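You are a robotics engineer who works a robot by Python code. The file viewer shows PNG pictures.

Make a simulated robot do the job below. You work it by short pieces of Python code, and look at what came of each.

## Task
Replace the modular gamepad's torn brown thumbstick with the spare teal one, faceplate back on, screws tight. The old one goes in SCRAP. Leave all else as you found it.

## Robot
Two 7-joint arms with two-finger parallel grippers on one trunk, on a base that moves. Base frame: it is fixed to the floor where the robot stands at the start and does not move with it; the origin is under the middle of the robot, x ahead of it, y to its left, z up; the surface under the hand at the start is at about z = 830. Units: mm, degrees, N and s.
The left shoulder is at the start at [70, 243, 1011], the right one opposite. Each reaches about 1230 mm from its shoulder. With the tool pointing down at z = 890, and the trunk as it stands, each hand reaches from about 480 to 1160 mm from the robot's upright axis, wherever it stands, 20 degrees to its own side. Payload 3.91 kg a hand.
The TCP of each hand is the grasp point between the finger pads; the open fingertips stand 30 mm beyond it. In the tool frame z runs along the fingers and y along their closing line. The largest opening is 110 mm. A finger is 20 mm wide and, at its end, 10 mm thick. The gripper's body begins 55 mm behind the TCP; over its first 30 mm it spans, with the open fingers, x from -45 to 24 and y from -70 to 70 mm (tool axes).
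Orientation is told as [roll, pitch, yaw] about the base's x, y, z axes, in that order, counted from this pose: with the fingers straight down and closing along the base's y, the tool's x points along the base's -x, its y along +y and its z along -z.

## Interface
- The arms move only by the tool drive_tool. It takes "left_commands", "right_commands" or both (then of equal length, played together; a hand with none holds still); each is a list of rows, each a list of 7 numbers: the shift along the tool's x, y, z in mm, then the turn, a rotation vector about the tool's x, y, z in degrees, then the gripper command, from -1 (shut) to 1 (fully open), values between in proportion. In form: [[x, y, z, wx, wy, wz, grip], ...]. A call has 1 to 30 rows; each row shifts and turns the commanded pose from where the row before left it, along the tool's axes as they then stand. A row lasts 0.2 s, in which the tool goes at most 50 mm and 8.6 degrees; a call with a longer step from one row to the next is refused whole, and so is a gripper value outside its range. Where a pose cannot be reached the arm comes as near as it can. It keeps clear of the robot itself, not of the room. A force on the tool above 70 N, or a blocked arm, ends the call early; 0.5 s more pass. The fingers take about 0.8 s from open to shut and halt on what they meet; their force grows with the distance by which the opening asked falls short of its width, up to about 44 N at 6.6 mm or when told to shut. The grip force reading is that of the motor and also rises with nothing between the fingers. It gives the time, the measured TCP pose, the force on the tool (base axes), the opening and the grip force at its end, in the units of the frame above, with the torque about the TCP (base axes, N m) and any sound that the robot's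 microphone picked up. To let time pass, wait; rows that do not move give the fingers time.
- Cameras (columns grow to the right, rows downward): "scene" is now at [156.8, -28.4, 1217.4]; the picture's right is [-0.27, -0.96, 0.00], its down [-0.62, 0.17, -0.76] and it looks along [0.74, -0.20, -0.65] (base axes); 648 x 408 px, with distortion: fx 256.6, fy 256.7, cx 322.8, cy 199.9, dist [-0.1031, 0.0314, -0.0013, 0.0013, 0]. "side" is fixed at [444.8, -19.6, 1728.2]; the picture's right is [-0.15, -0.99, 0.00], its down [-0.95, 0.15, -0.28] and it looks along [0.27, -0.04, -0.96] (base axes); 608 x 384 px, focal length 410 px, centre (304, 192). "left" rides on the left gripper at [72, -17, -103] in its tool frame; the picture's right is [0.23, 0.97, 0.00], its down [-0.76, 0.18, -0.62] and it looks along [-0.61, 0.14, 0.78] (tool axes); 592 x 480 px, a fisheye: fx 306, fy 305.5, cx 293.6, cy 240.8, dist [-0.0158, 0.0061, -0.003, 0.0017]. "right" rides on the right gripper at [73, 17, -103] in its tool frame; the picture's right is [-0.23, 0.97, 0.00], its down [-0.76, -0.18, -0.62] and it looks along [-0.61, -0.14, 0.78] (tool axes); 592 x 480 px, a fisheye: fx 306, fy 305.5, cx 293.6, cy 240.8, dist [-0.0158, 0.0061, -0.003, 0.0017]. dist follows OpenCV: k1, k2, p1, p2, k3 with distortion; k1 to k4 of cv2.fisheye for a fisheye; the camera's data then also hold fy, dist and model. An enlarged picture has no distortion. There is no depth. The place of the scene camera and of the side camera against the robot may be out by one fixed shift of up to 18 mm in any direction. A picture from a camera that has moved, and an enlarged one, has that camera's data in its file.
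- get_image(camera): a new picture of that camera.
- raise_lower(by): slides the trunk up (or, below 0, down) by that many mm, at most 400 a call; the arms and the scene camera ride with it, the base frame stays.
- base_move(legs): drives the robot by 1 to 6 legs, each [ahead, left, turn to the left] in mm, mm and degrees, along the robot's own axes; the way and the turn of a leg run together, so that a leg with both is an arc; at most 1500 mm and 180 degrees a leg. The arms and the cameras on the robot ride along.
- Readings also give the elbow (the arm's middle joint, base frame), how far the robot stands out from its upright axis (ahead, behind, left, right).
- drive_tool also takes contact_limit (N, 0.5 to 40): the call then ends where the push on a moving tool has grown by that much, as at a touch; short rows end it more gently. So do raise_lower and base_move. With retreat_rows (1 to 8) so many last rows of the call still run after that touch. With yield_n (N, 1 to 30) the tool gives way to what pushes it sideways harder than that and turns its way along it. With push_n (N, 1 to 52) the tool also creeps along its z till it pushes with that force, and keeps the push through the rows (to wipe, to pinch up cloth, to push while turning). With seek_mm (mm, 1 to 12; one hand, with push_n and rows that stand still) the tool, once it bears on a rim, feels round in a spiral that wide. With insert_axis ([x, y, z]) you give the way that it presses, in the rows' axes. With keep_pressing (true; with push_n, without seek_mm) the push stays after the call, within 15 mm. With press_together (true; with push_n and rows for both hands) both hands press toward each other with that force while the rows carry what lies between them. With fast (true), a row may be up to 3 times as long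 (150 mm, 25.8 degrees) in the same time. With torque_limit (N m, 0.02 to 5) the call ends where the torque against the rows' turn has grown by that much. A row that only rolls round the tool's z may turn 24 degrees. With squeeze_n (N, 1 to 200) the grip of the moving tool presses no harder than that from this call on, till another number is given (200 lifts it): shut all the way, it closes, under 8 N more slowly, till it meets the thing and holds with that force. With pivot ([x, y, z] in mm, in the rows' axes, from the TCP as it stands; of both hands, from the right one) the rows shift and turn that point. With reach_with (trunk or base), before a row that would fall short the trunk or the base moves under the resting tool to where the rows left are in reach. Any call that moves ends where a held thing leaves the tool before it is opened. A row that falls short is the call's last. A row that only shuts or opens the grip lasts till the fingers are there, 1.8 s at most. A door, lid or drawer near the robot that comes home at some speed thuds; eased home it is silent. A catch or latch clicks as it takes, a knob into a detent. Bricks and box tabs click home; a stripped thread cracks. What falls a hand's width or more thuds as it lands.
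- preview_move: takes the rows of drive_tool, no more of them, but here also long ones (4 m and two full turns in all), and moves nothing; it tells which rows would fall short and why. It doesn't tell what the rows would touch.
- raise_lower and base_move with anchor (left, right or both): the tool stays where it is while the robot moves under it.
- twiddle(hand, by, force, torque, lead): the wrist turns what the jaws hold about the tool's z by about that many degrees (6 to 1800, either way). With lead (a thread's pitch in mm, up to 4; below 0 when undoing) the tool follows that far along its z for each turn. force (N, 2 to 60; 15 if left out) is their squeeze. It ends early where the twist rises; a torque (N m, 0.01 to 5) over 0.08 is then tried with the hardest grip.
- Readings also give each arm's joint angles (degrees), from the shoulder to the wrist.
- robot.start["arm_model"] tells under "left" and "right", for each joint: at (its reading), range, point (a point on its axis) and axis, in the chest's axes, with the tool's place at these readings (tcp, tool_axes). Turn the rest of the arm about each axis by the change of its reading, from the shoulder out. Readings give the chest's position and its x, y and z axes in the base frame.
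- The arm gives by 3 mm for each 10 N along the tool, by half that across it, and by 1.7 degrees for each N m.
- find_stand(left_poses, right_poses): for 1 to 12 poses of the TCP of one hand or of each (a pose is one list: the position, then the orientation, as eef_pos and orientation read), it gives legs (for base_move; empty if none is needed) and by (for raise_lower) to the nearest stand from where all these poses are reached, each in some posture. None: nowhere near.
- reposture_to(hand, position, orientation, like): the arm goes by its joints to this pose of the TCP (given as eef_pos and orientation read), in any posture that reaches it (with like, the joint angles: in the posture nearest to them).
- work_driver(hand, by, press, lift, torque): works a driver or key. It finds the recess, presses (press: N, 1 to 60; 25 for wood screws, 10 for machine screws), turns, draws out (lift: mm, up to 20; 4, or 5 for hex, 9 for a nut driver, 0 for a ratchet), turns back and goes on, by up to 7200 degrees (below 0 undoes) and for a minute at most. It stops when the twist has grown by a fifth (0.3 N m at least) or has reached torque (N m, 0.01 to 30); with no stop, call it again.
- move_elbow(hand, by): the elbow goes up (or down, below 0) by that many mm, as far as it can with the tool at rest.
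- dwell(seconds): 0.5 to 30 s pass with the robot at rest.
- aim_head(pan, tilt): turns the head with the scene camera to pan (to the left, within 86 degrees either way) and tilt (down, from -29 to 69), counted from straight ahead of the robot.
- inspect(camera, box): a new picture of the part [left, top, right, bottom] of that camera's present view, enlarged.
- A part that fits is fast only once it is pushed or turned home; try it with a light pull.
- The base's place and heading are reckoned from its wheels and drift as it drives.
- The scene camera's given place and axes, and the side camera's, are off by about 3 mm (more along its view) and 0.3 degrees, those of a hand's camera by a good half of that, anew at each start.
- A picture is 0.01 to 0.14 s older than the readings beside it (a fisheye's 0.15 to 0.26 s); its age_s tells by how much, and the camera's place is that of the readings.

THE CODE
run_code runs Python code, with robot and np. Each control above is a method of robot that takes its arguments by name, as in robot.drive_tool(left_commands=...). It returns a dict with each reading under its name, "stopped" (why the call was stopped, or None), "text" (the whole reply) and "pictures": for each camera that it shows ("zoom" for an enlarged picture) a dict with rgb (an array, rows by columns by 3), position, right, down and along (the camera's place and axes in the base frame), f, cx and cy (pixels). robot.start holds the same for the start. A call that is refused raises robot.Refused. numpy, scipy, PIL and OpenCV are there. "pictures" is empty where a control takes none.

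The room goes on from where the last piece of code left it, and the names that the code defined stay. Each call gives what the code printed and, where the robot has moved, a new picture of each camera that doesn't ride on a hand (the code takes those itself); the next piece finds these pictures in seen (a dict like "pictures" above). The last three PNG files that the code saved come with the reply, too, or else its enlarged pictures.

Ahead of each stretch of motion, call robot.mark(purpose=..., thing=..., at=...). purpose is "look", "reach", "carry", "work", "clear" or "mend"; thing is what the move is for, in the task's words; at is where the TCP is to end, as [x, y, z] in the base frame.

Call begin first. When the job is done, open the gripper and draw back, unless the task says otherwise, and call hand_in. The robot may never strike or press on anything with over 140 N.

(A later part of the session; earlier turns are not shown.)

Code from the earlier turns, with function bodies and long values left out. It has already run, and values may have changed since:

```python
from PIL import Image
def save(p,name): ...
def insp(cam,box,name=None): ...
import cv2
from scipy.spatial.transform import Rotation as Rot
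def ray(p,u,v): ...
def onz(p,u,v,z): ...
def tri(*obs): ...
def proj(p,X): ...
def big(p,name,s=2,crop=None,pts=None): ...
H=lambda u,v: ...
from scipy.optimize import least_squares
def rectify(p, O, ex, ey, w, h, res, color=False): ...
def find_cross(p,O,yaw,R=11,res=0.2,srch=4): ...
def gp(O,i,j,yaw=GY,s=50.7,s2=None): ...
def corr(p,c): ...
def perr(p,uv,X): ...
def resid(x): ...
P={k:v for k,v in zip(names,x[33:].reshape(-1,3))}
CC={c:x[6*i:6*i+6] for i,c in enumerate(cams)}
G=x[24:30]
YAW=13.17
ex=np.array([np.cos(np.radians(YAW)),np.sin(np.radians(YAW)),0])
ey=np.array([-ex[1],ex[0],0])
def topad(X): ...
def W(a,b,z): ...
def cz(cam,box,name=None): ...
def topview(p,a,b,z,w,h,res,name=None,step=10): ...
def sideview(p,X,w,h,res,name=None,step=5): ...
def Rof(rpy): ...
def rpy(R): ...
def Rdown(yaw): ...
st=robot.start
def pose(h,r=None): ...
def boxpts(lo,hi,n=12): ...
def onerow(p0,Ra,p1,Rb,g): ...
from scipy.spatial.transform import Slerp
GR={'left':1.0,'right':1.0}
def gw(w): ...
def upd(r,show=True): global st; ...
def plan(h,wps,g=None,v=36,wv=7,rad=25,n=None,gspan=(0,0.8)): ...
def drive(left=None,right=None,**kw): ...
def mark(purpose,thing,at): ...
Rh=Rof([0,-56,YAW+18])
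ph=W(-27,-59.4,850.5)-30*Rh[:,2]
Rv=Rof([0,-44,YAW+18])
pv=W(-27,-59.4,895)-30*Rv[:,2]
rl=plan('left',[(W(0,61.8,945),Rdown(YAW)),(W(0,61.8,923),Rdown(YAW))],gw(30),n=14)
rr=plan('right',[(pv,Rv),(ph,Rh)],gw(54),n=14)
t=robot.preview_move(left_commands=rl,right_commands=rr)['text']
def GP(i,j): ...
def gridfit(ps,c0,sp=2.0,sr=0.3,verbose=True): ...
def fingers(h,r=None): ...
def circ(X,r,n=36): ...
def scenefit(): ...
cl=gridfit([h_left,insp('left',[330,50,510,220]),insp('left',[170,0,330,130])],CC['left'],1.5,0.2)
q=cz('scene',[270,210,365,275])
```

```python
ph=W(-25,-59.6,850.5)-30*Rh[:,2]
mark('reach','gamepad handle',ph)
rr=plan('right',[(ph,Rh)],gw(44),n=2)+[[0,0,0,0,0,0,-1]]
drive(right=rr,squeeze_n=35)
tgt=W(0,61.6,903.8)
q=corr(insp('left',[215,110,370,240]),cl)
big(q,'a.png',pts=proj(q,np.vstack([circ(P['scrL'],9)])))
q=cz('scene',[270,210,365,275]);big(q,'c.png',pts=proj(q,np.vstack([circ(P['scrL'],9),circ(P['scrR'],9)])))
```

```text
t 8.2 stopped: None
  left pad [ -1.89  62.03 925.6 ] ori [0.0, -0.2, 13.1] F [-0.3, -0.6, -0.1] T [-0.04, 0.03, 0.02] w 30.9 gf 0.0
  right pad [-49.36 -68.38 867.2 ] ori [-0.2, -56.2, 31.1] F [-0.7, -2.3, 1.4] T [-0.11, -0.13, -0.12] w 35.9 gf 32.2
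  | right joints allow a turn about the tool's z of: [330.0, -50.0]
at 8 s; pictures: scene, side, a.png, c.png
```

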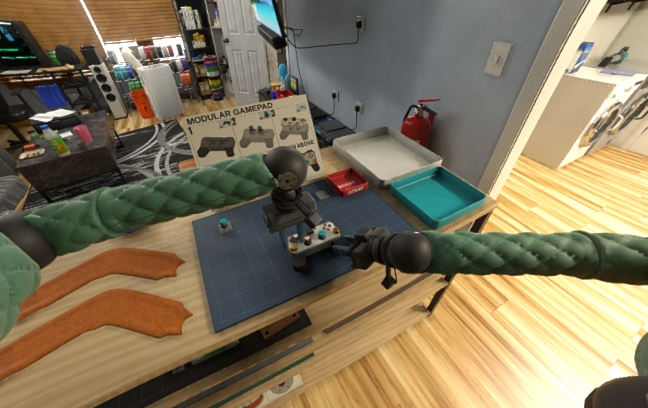

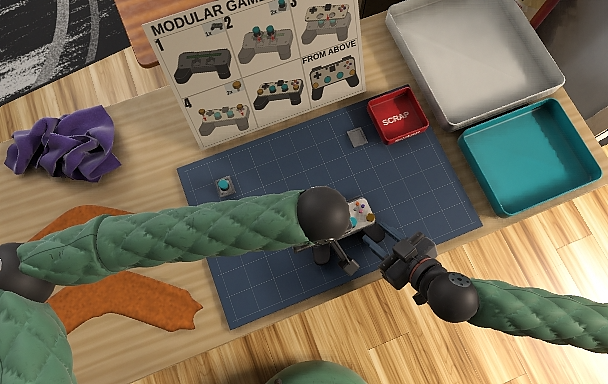

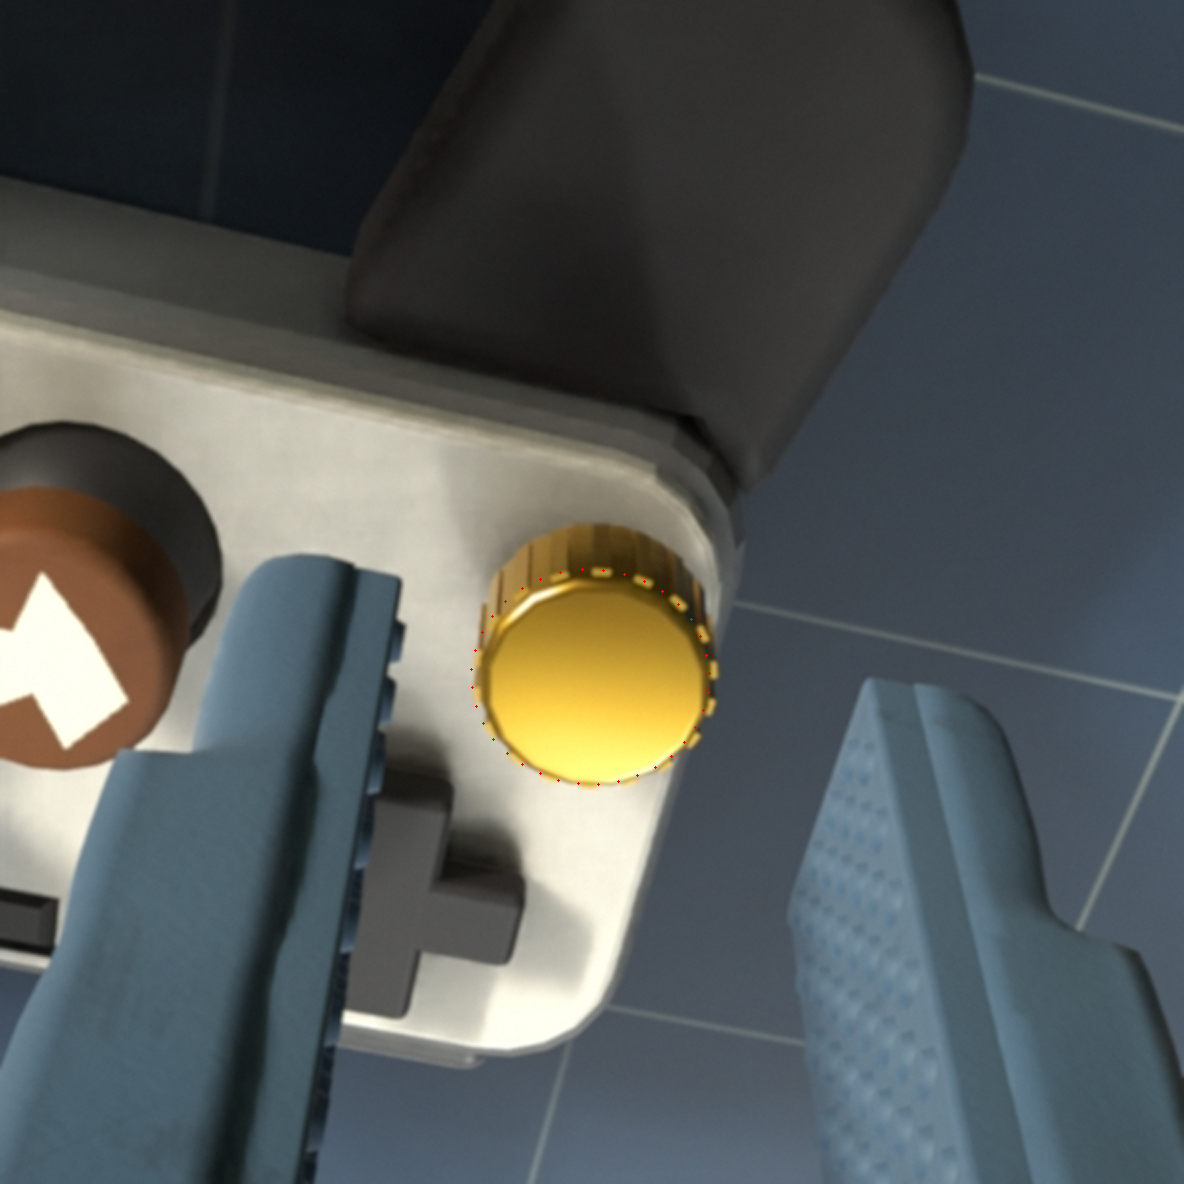

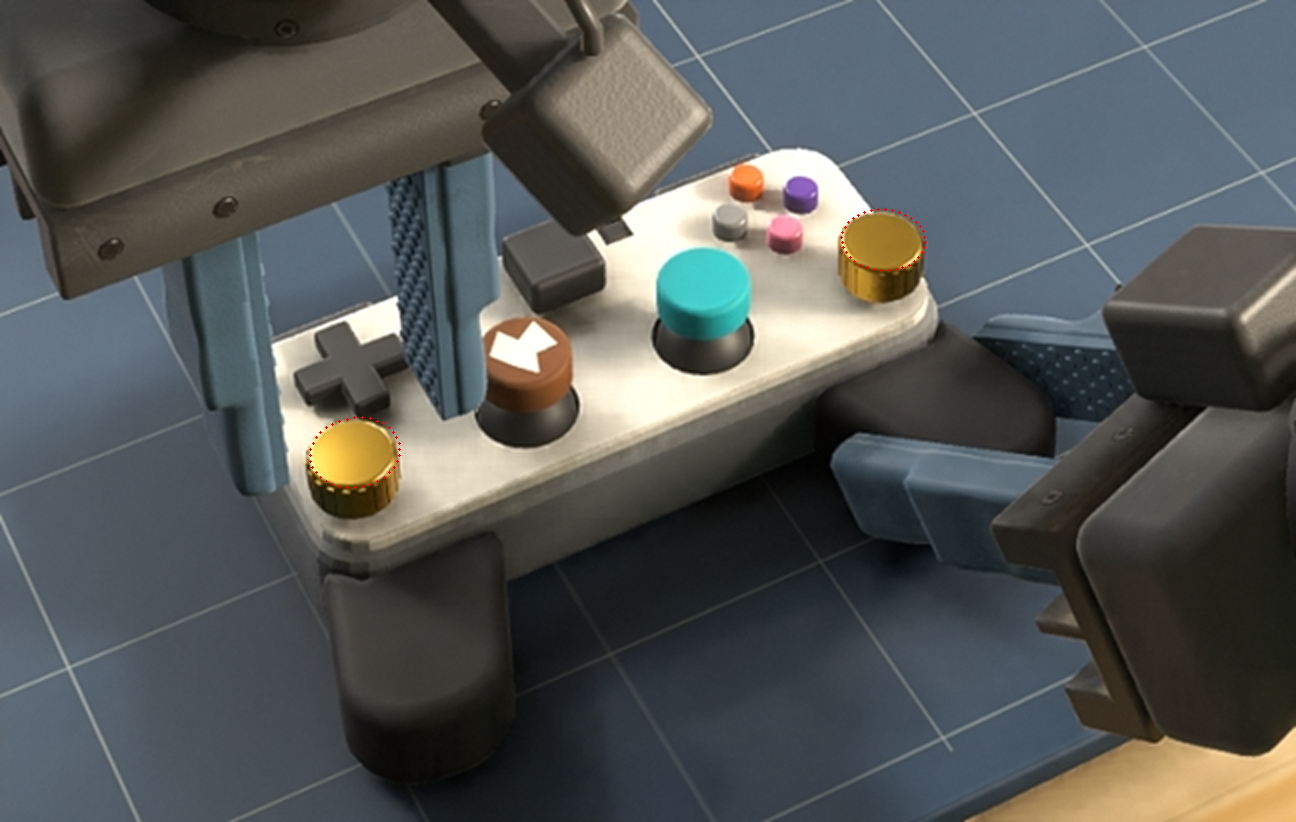

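```python
ref_scene=cz('scene',[275,215,345,260])
tgt=W(0,61.9,903.8)
mark('reach','left screw',tgt)
drive(plan('left',[(tgt,Rdown(YAW-30))],gw(27),n=8))
e=topad(st['left_eef_pos'])-topad(tgt)
if np.abs(e).max()<0.8 and st['stopped'] is None:
    mark('work','left screw',tgt)
    upd(robot.twiddle(hand='left',by=-360,force=25,lead=-1.0,torque=0.5))
q=cz('scene',[275,215,345,260]);big(q,'a.png')
q=corr(insp('left',[215,110,370,240]),cl);big(q,'b.png',s=1.5)
q=corr(insp('right',[400,150,500,250]),CC['right']);big(q,'c.png',s=1.5)
```

```text
t 10.3 stopped: None
  left pad [  0.63  61.85 903.5 ] ori [-0.1, -0.1, -16.9] F [0.6, 0.3, -0.6] T [-0.01, 0.01, 0.0] w 28.0 gf 0.1
  right pad [-49.24 -68.31 867.2 ] ori [-0.2, -56.2, 31.3] F [-0.3, -0.9, 1.5] T [-0.15, -0.07, -0.07] w 35.6 gf 31.5
  | left joints allow a turn about the tool's z of: [240.0, -100.0]
t 31.5 stopped: None
  left pad [  0.69  62.56 904.4 ] ori [0.3, 0.6, -16.2] F [0.3, -0.1, 0.5] T [0.0, 0.02, 0.03] w 26.4 gf 0.1
  right pad [-48.28 -67.3  867.3 ] ori [0.2, -56.1, 31.4] F [-0.7, 0.1, -0.1] T [-0.22, -0.05, 0.04] w 35.6 gf 31.8
  | fingers rolled: -360.0
  | strokes: 3
at 32 s; pictures: scene, side, a.png, b.png, c.png
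```

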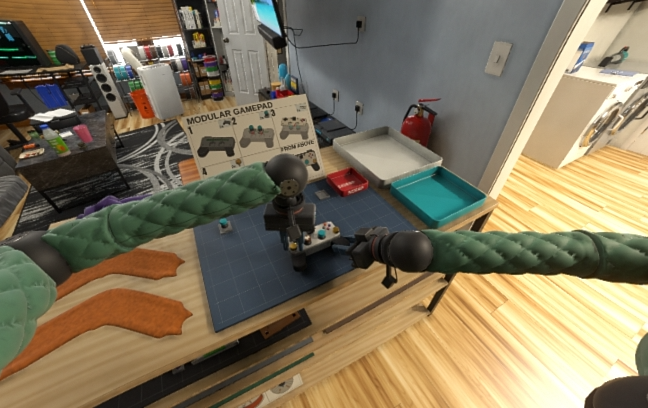

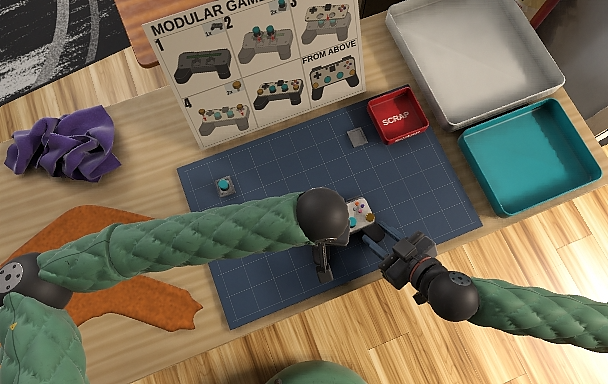

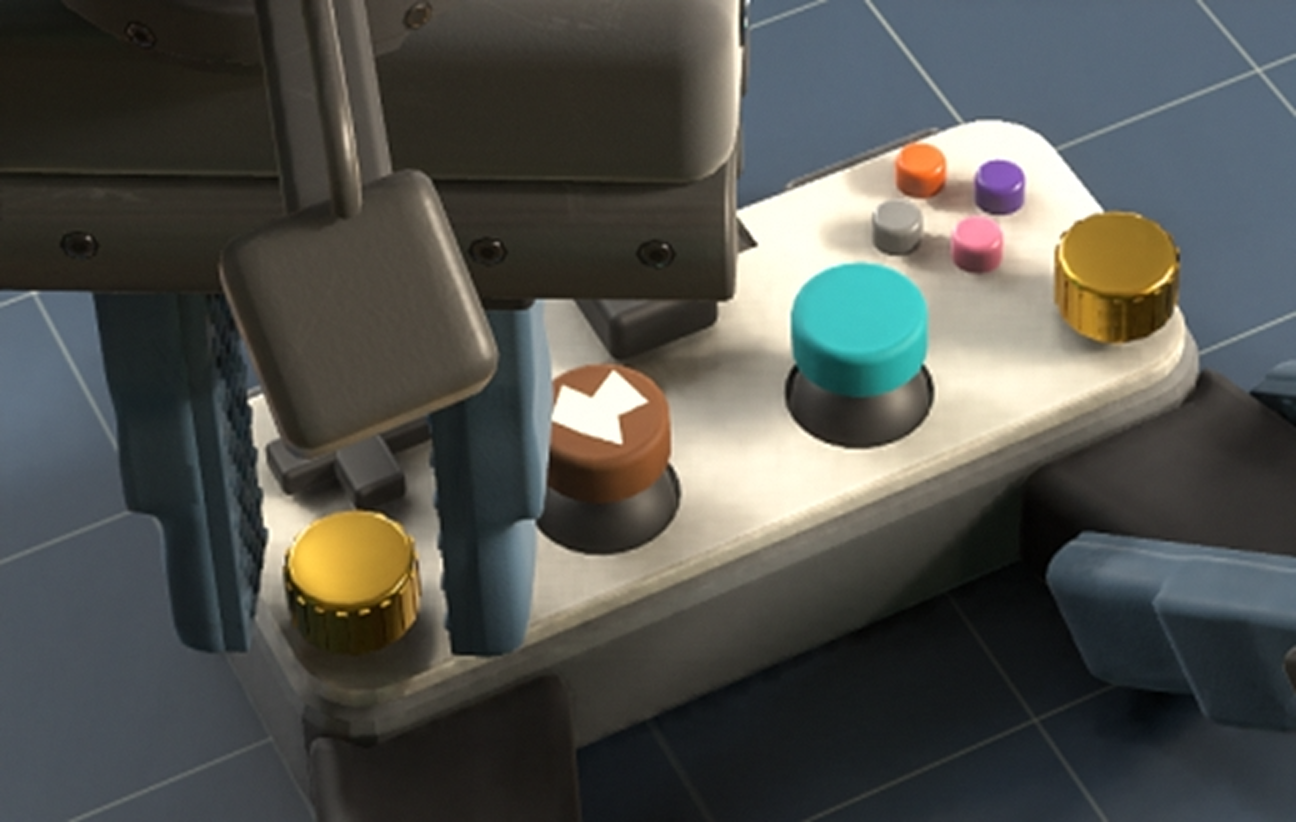

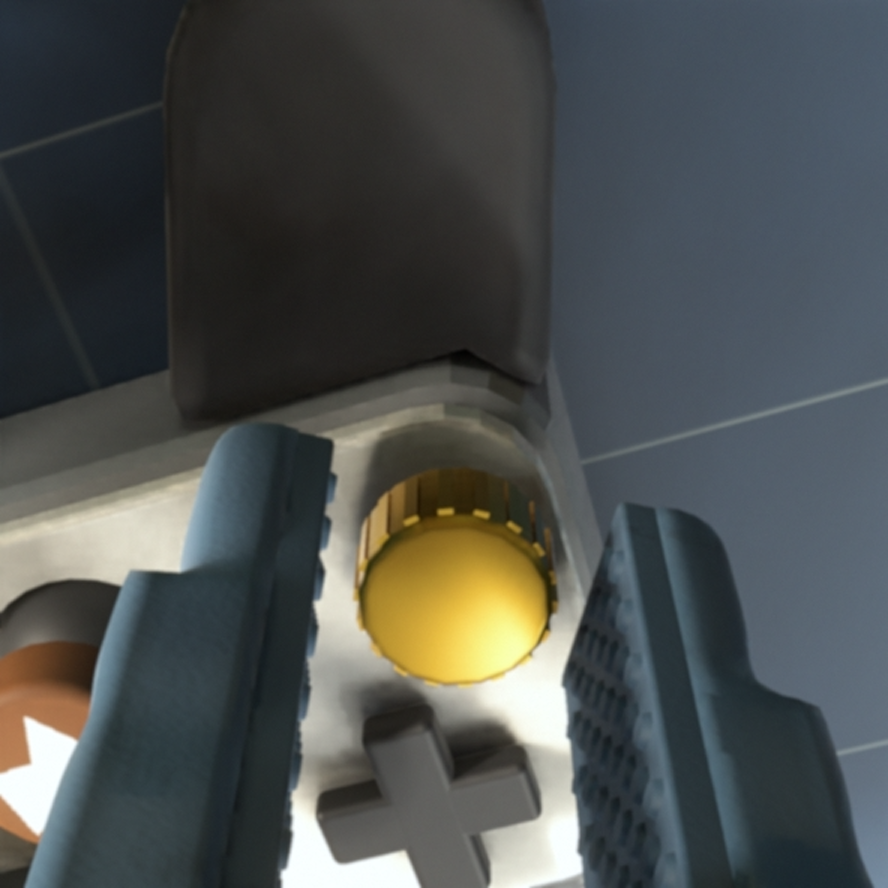

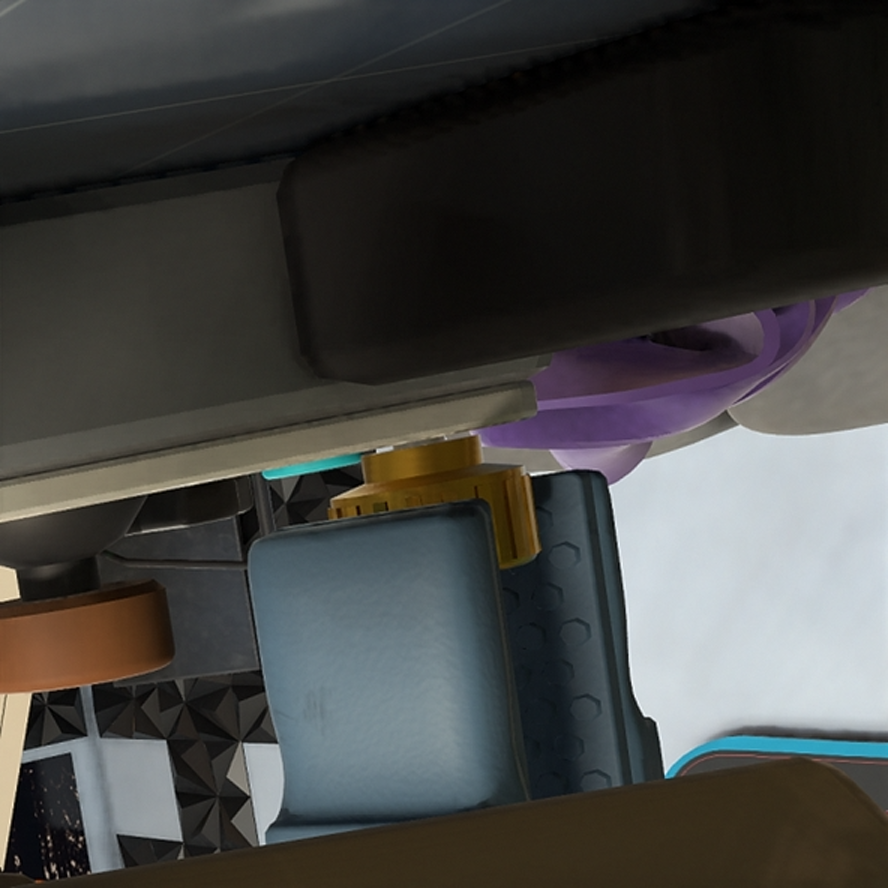

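```python
def match(p0,p1,X,half=11,srch=5,res=0.1):
    a=rectify(p0,X,ex,ey,2*half,2*half,res)[0];b=rectify(p1,X,ex,ey,2*(half+srch),2*(half+srch),res)[0]
    m=cv2.matchTemplate(b,a,cv2.TM_CCOEFF_NORMED);_,sc,_,(u,v)=cv2.minMaxLoc(m)
    return np.array([u*res-srch,v*res-srch]),round(sc,2)
q=cz('scene',[275,215,345,260])
for k,X,hf in [('scrL',P['scrL'],10),('scrR',P['scrR'],11),('teal',P['teal'],11),('brown',P['brown'],6),('cornerL',W(-13,62,864),5),('handleL',W(-14,40,860),6)]:
    print(k,match(ref_scene,q,X,hf))
d=P['scrL']-q['position'];print('per mm rise',-(d@ex)/d[2],-(d@ey)/d[2])
qr=corr(insp('right',[400,150,500,250]),CC['right']);sideview(qr,W(0,62,872),50,40,0.06,'a.png');print(qr['position'],st['chest position'],st['robot x, y, heading'],st['left_joint angles'])
```

```text
scrL (array([1.2, 0.2]), 0.94)
scrR (array([0.8, 0.6]), 0.99)
teal (array([0.7, 0.6]), 0.99)
brown (array([0.6, 0.5]), 0.99)
cornerL (array([-0.8, -4.6]), 0.89)
handleL (array([ 0.5, -5. ]), 0.94)
per mm rise 0.8012875491872359 -0.261820415763296
[ 456.69 -254.55  865.36] [10.2, -1.9, 1179.0] [1.5, -2.8, -0.1] [70.6, 24.0, -78.9, 117.6, 75.5, -100.8, 74.3]
at 32 s; pictures: a.png
```

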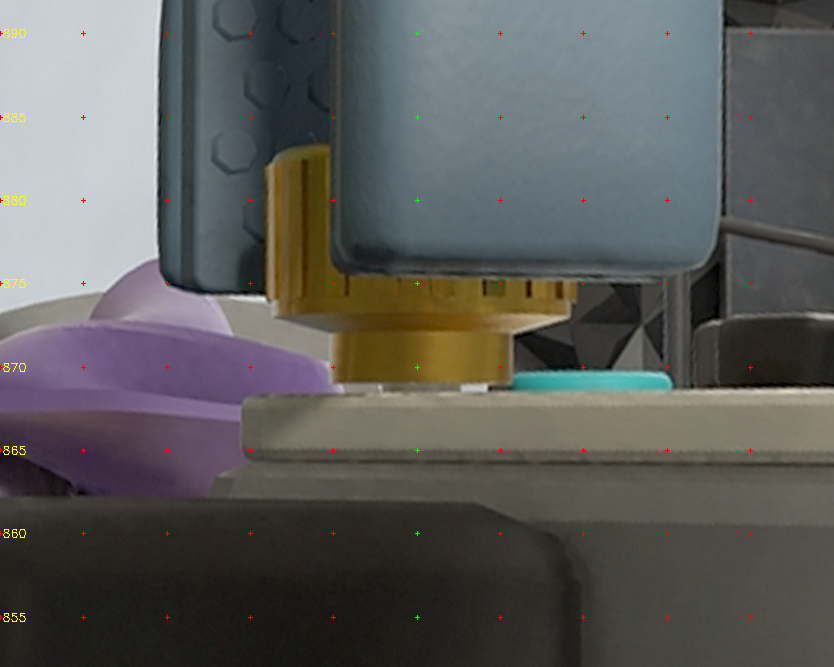

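```python
mark('work','left screw',W(0.6,62.5,908))
upd(robot.twiddle(hand='left',by=-1080,force=15,lead=-1.0))
def lookscrew(side='L'):
    box=[400,150,500,250] if side=='L' else [235,190,335,290]
    qr=corr(insp('right',box),CC['right']);sideview(qr,W(0.6,62.5 if side=='L' else -61.2,875),50,40,0.06,'a.png')
    q=cz('scene',[275,215,345,260]);big(q,'b.png',s=1.5)
    ql=corr(insp('left',[215,110,370,240]),cl);big(ql,'c.png',s=1.25)
    return q,qr,ql
q,qr,ql=lookscrew()
```

```text
t 61.6 stopped: the arm was blocked (forearm on something outside); the commanded pose is now the measured one
  left pad [  5.33  62.6  912.4 ] ori [0.2, 0.0, 60.5] F [0.3, -0.9, -3.7] T [0.0, 0.03, 0.0] w 16.9 gf 12.5
  right pad [-47.81 -66.59 868.9 ] ori [2.1, -56.5, 29.3] F [0.5, 1.2, -0.9] T [0.1, 0.08, -0.04] w 35.6 gf 31.2
  | the left forearm leant on something, up to 72 N
  | stops so far: 1
  | stopped: the arm was blocked (forearm on something outside); the commanded pose is now the measured one
  | fingers rolled: -575.0
  | strokes: 4
at 62 s; pictures: scene, side, a.png, b.png, c.png
```

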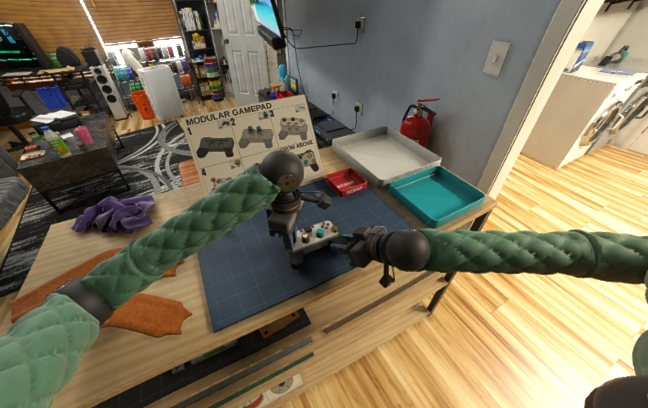

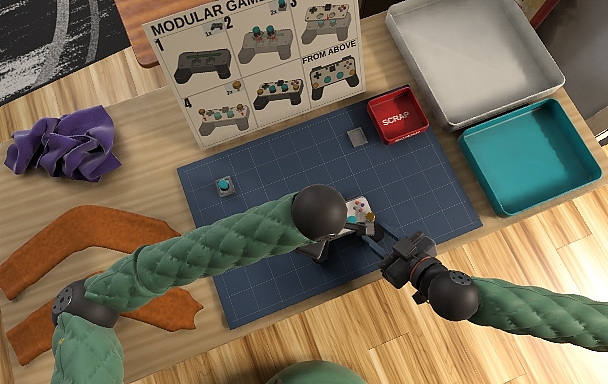

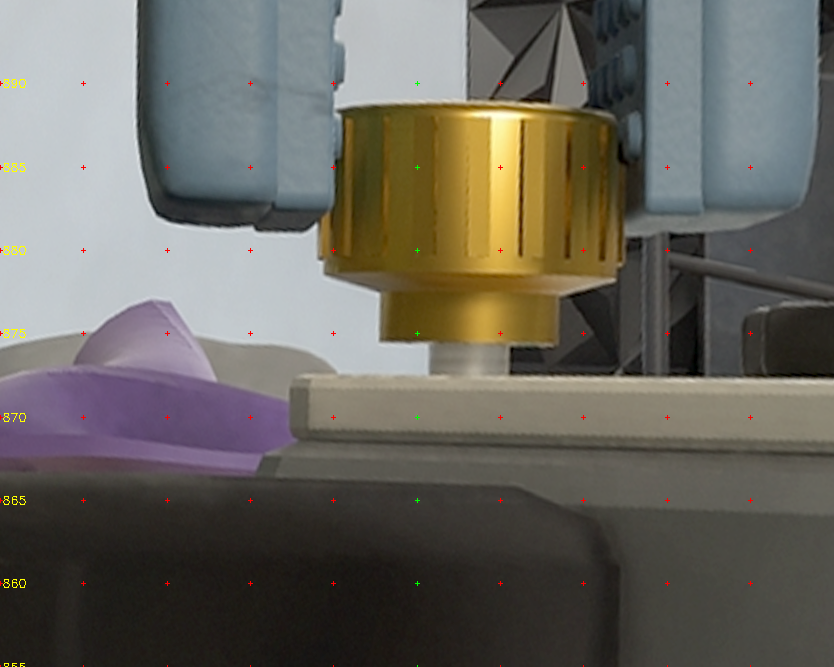

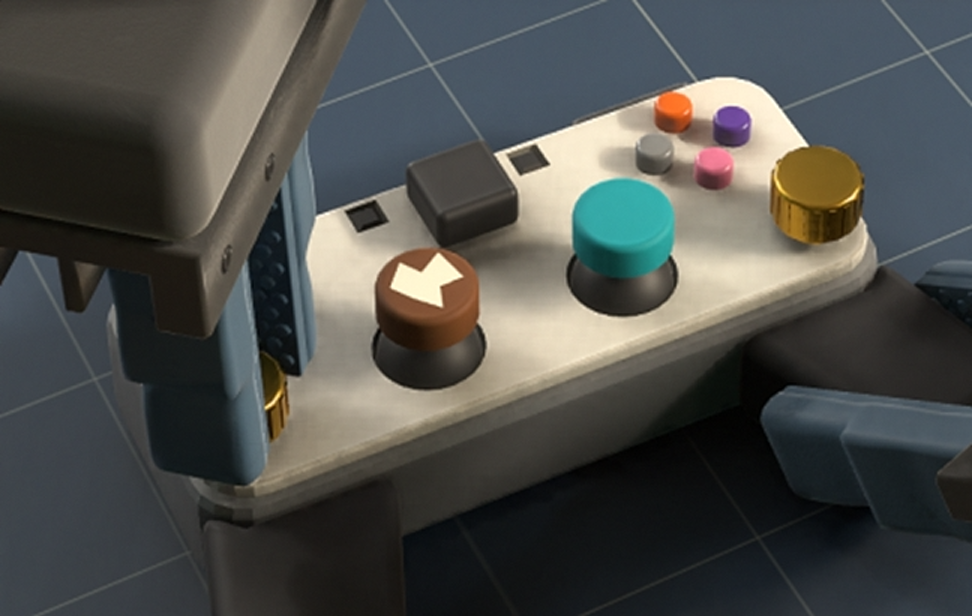

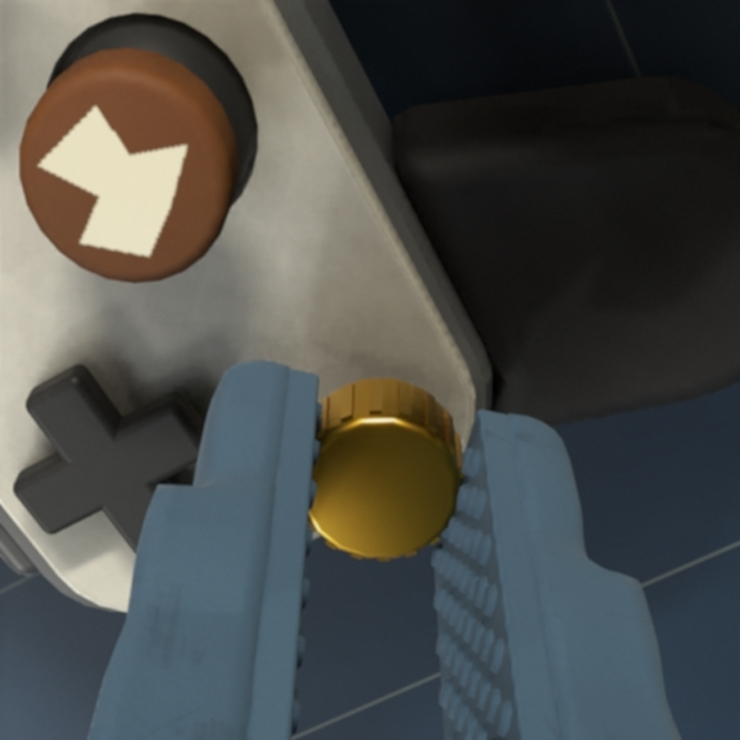

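```python
print(st['text'])
insp('side',[0,190,260,384],'a.png');insp('scene',[0,220,240,408],'b.png')
Image.fromarray(np.hstack([robot.start['pictures']['side']['rgb'][190:384,0:260],seen['side']['rgb'][190:384,0:260]])).resize((1300,485)).save('c.png')
```

```text
time_s: 61.6
left_eef_pos: [595.9, -63.8, 912.4]
left_orientation: [0.2, 0.0, 60.5]
left_wrist_force: [0.3, -0.9, -3.7]
left_ft_torque: [0.0, 0.03, 0.0]
left_grip_width: 16.9
left_finger_force: 12.5
left_joint angles: [56.8, 20.0, -63.4, 117.2, 66.4, -114.6, 145.2]
left_elbow: [514.5, 394.7, 911.9]
right_eef_pos: [573.6, -201.7, 868.9]
right_orientation: [2.1, -56.5, 29.3]
right_wrist_force: [0.5, 1.2, -0.9]
right_ft_torque: [0.1, 0.08, -0.04]
right_grip_width: 35.6
right_finger_force: 31.2
right_joint angles: [41.7, 69.0, -68.8, 141.0, -164.0, 46.8, -121.6]
right_elbow: [231.6, -735.0, 1021.3]
the left forearm leant on something, up to 72 N
trunk travel left (down, up): [-627.0, 313.0]
robot x, y, heading: [1.4, -2.9, -0.1]
stands out: [657.0, 270.0, 477.0, 823.0]
chest position: [6.2, -6.6, 1179.6]
chest axes: [[1.0, -0.0002, -0.005], [0.0002, 1.0, 0.0056], [0.005, -0.0056, 1.0]]
head pan, tilt: [-15.4, 39.7]
stops so far: 1
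stopped: the arm was blocked (forearm on something outside); the commanded pose is now the measured one
fingers rolled: -575.0
strokes: 4
at 63 s; pictures: a.png, b.png, c.png
```

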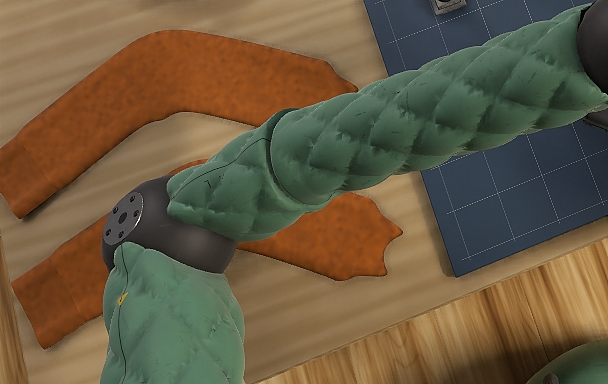

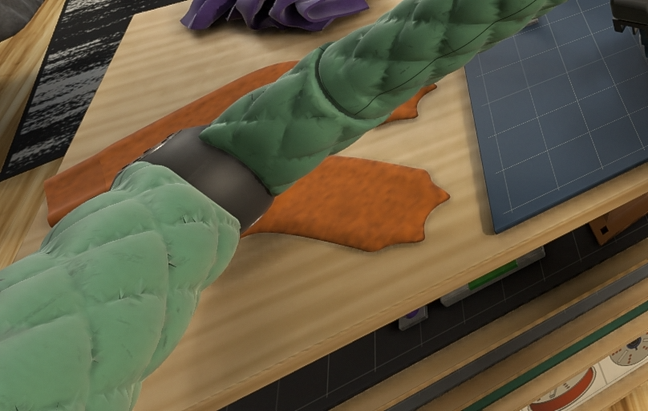

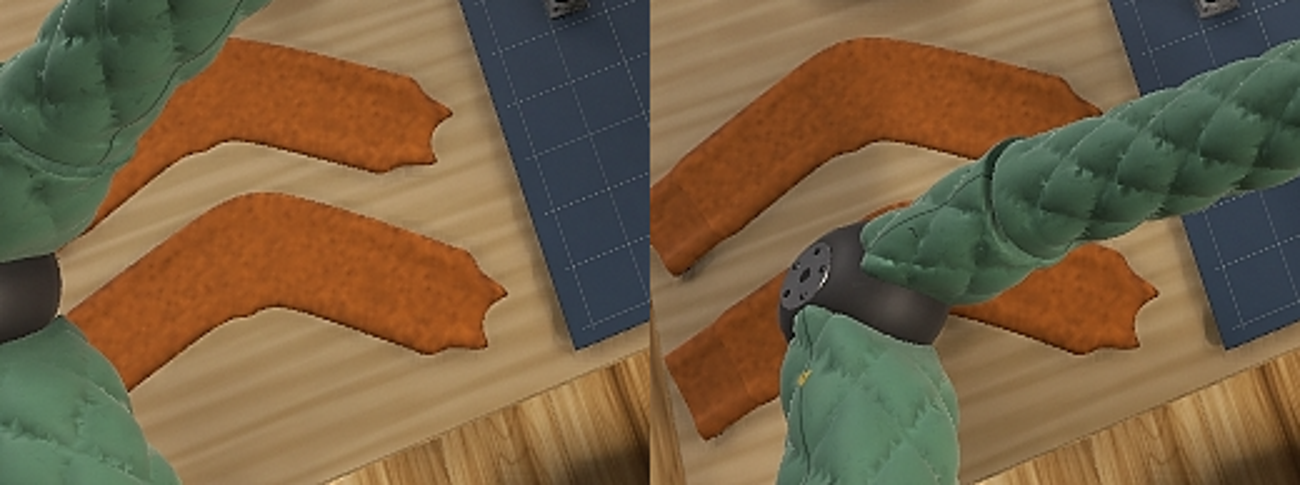

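```python
mark('mend','left elbow off the bench',st['left_eef_pos'])
upd(robot.move_elbow(hand='left',by=60))
def J(): print('  J',st['left_joint angles'],'elbow',st['left_elbow'],'Relbow',st['right_elbow'],'chest',st['chest position'])
J()
```

```text
t 64.0 stopped: None
  left pad [  5.16  62.34 911.1 ] ori [0.4, 0.0, 60.5] F [0.0, 0.0, -2.1] T [0.04, 0.09, 0.01] w 16.4 gf 37.8
  right pad [-46.65 -66.04 869.  ] ori [1.7, -56.4, 29.6] F [0.9, -0.3, -1.3] T [-0.02, 0.06, -0.04] w 35.6 gf 31.6
  | the left forearm leant on something, up to 56 N
  | stops so far: 1
  J [64.8, 22.8, -72.1, 117.4, 72.1, -106.9, 148.8] elbow [537.6, 418.5, 972.8] Relbow [226.3, -738.1, 1023.8] chest [9.9, -3.1, 1181.5]
at 64 s; pictures: scene, side
```

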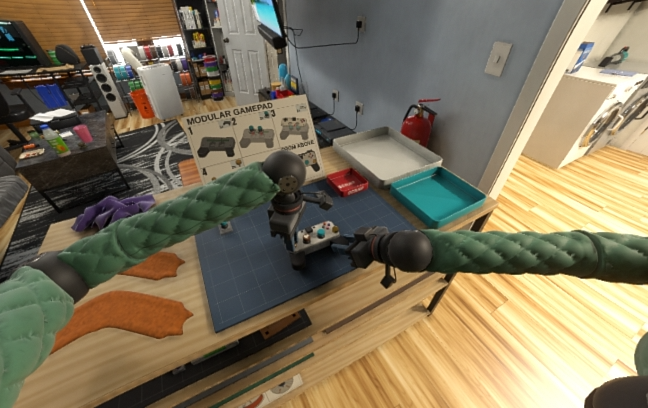

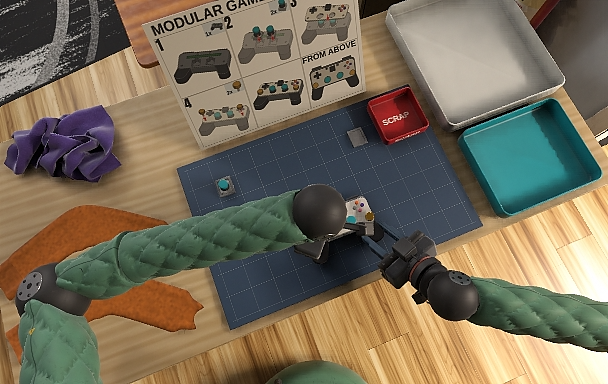

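```python
GR['left']=-1
tgt=W(1.5,62.3,907.4)
mark('mend','gamepad flat on the mat',tgt)
drive(plan('left',[(tgt,Rdown(60.5))],n=4),plan('right',[(W(-48,-67.2,867.0),Rof([0.2,-56.1,31.1]))],n=4));J()
q,qr,ql=lookscrew()
```

```text
t 65.2 stopped: None
  left pad [  1.03  62.69 907.9 ] ori [-0.1, 0.1, 60.6] F [0.8, -0.1, -3.4] T [0.01, 0.06, -0.02] w 16.4 gf 37.6
  right pad [-48.94 -67.04 866.9 ] ori [0.5, -56.2, 31.2] F [-0.1, -0.3, -2.1] T [-0.03, 0.02, 0.07] w 35.6 gf 31.6
  | left joints allow a turn about the tool's z of: [320.0, -20.0]
  | right joints allow a turn about the tool's z of: [330.0, -50.0]
  | stops so far: 1
  J [70.4, 24.2, -78.6, 117.9, 75.0, -100.6, 150.9] elbow [549.1, 431.6, 1017.2] Relbow [226.2, -738.4, 1026.6] chest [9.6, -3.3, 1181.6]
at 65 s; pictures: scene, side, a.png, b.png, c.png
```

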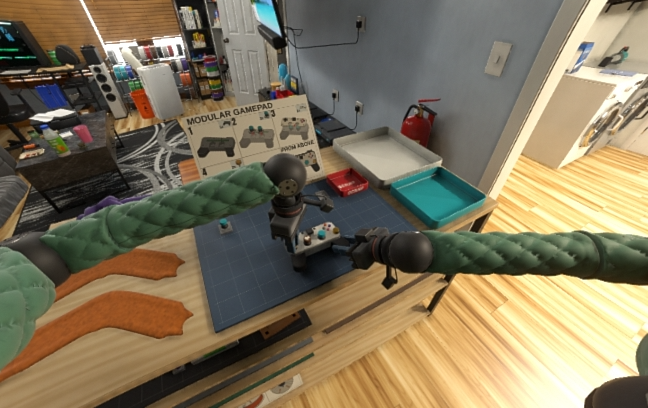

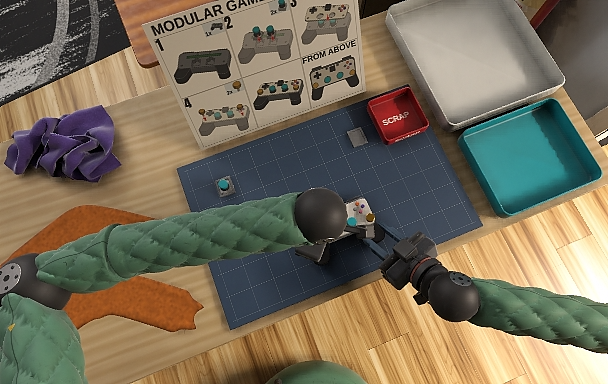

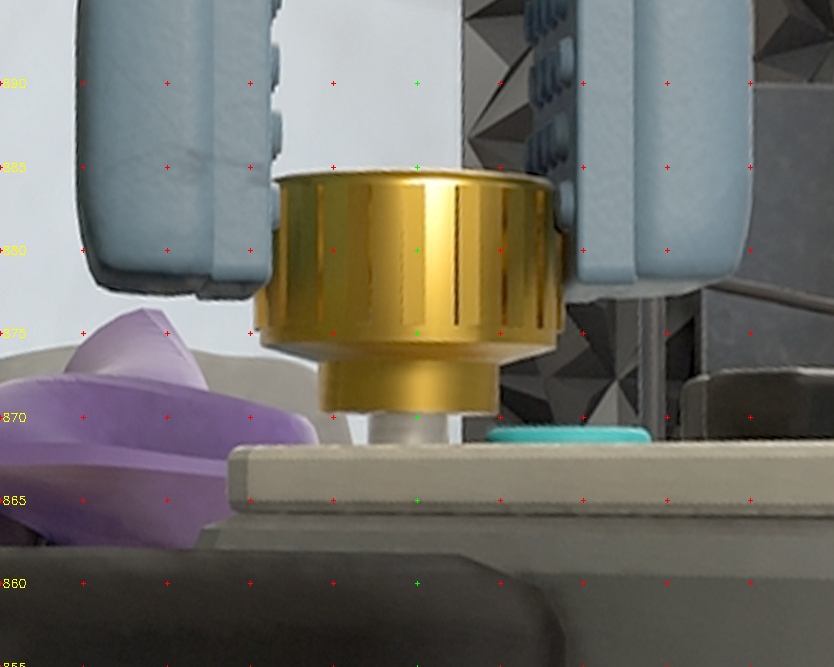

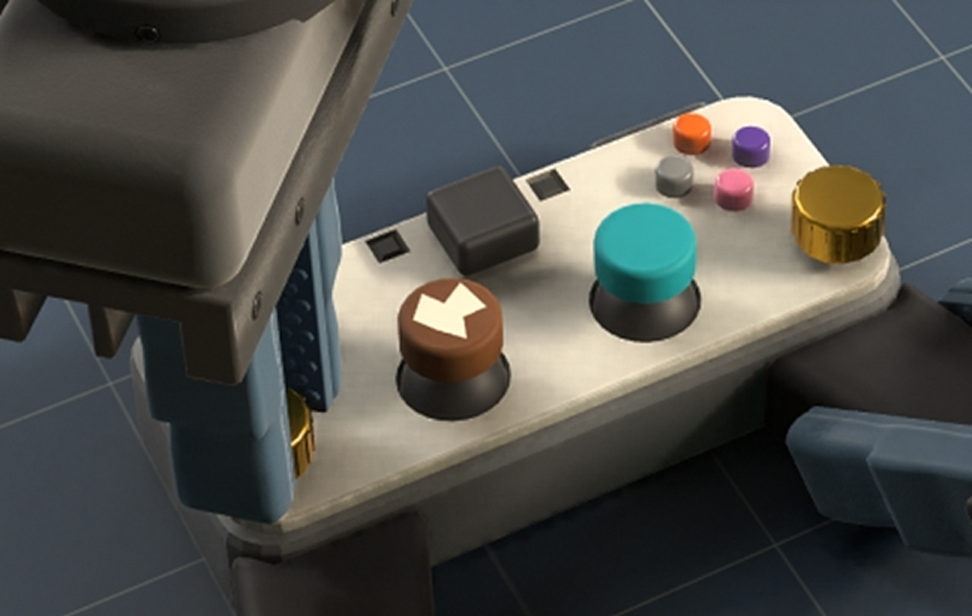

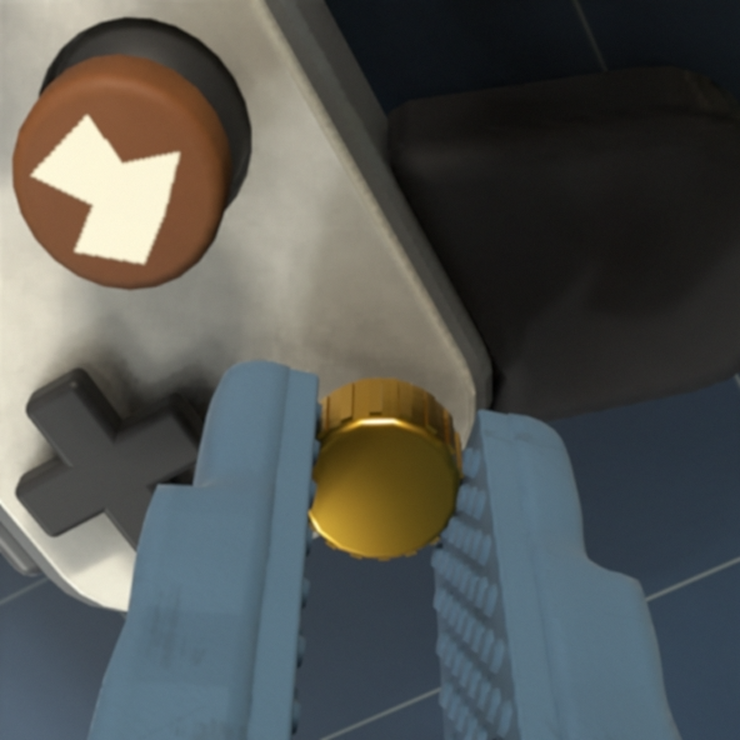

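```python
def roll(deg,g,dz=0):
    n=int(np.ceil(abs(deg)/22))+2
    wt=np.array([min(1,(i+1)/3,(n-i)/3) for i in range(n)]);wt/=wt.sum()
    return [[0,0,dz*w,0,0,float(deg*w),g] for w in wt]
tgt=W(0.8,62.7,906.0)
mark('mend','left screw, new grip',tgt)
g=gw(26)
rl=[[0,0,0,0,0,0,g]];GR['left']=g
rl+=plan('left',[(tgt,Rdown(60.5))],n=1)+roll(180,g)
rr=plan('right',[(np.array(st['right_eef_pos'])-[0,0,1.0],pose('right')[1])],n=2);rr+=[[0,0,0,0,0,0,-1]]*(len(rl)-2)
drive(rl,rr);J()
upd(robot.move_elbow(hand='left',by=1200-st['left_elbow'][2]));J()
q,qr,ql=lookscrew()
```

```text
t 68.6 stopped: None
  left pad [  1.76  64.47 907.1 ] ori [0.0, -0.1, -119.8] F [0.0, -0.4, 0.2] T [0.01, -0.02, 0.0] w 26.2 gf 0.1
  right pad [-48.63 -67.01 866.6 ] ori [0.0, -56.3, 31.7] F [-1.1, -1.8, 0.3] T [-0.11, -0.1, -0.08] w 35.6 gf 31.9
  | left joints allow a turn about the tool's z of: [140.0, -200.0]
  | right joints allow a turn about the tool's z of: [330.0, -50.0]
  | stops so far: 1
  J [81.2, 25.2, -90.0, 117.8, 80.7, -90.3, -27.3] elbow [569.4, 434.9, 1104.5] Relbow [226.0, -736.1, 1024.7] chest [9.4, -3.2, 1181.6]
t 69.9 stopped: None
  left pad [  1.61  64.3  907.2 ] ori [-0.1, 0.1, -119.7] F [0.3, 0.6, -0.2] T [0.05, 0.0, 0.02] w 26.2 gf 0.0
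  right pad [-48.53 -67.03 866.6 ] ori [0.0, -56.3, 31.7] F [-1.0, -0.9, 0.5] T [-0.14, -0.11, -0.21] w 35.6 gf 31.4
  | stops so far: 1
  J [93.0, 24.1, -101.8, 117.9, 87.0, -79.3, -25.9] elbow [577.1, 430.1, 1194.1] Relbow [224.2, -739.3, 1021.1] chest [9.2, -2.2, 1177.3]
at 70 s; pictures: scene, side, a.png, b.png, c.png
```

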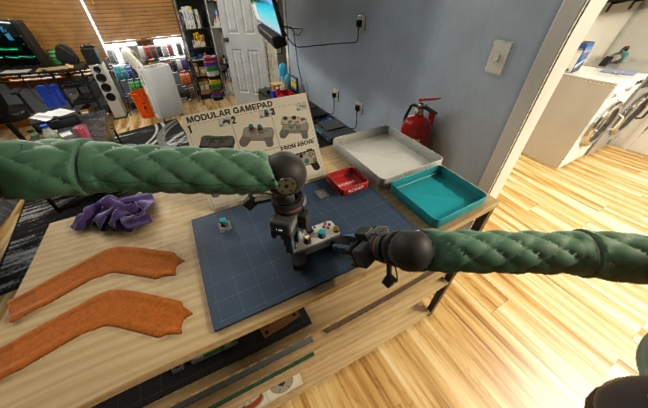

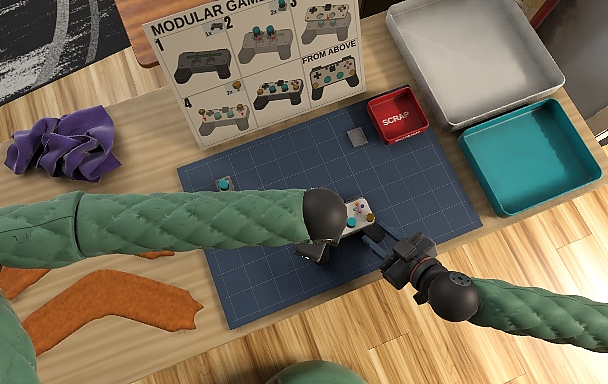

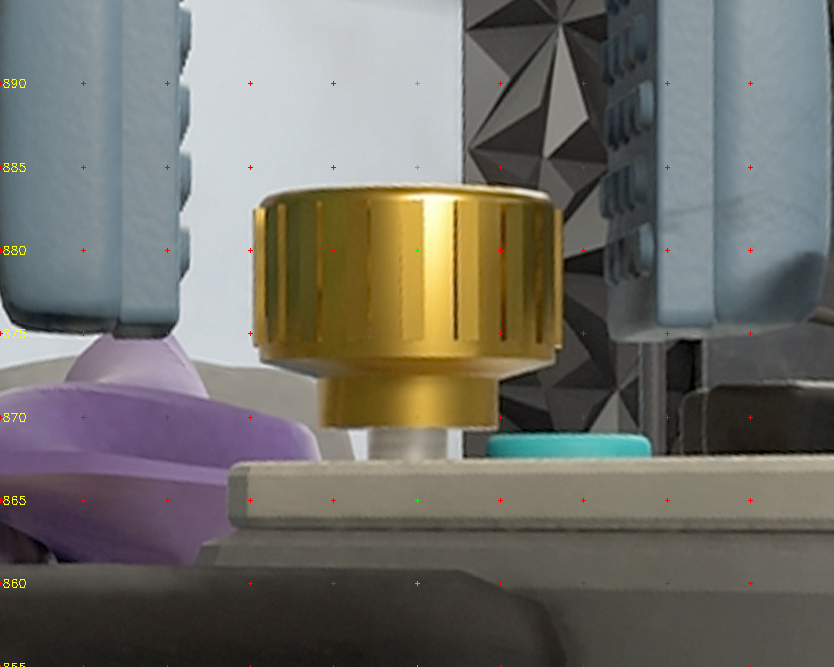

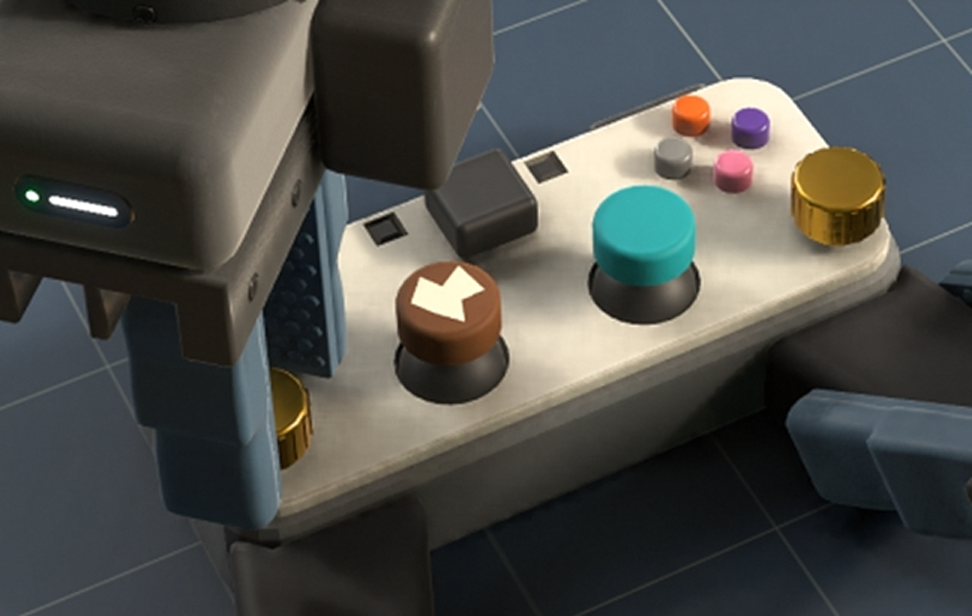

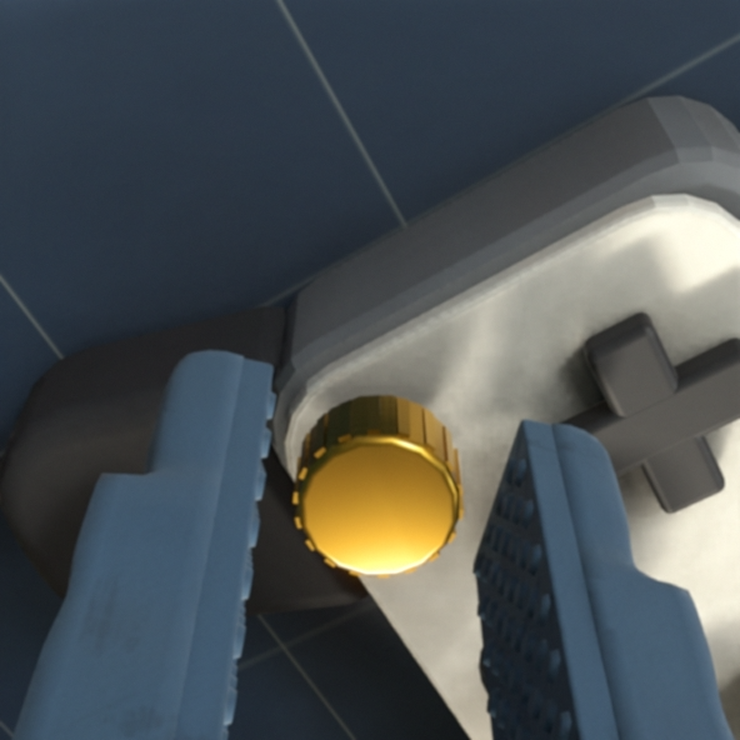

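```python
def intool(p,h='left',r=None):
    p_,R_=pose(h,r);q=dict(p);q['position']=R_.T@(np.array(p['position'])-p_)
    for k in('right','down','along'): q[k]=R_.T@np.array(p[k])
    return q
zl=insp('left',[245,130,345,230]);big(zl,'a.png')
t_=intool(zl);print({k:v for k,v in t_.items() if k!='rgb'})
t2=intool(insp('left',[215,110,370,240]))
for uv in [(400,578),(868,678),(790,915)]: print(onz(t2,*H(*uv),30))
```

```text
{'position': array([  72.58,  -16.15, -102.25]), 'right': array([ 0.23,  0.97, -0.  ]), 'down': array([-0.76,  0.18, -0.62]), 'along': array([-0.61,  0.14,  0.78]), 'f': 1696.6, 'cx': 287.5, 'cy': 651.7, 'age_s': 0.212}
[  9.76 -14.89  30.  ]
[ 9.77 17.65 30.  ]
[-10.18  17.91  30.  ]
at 70 s; pictures: a.png
```

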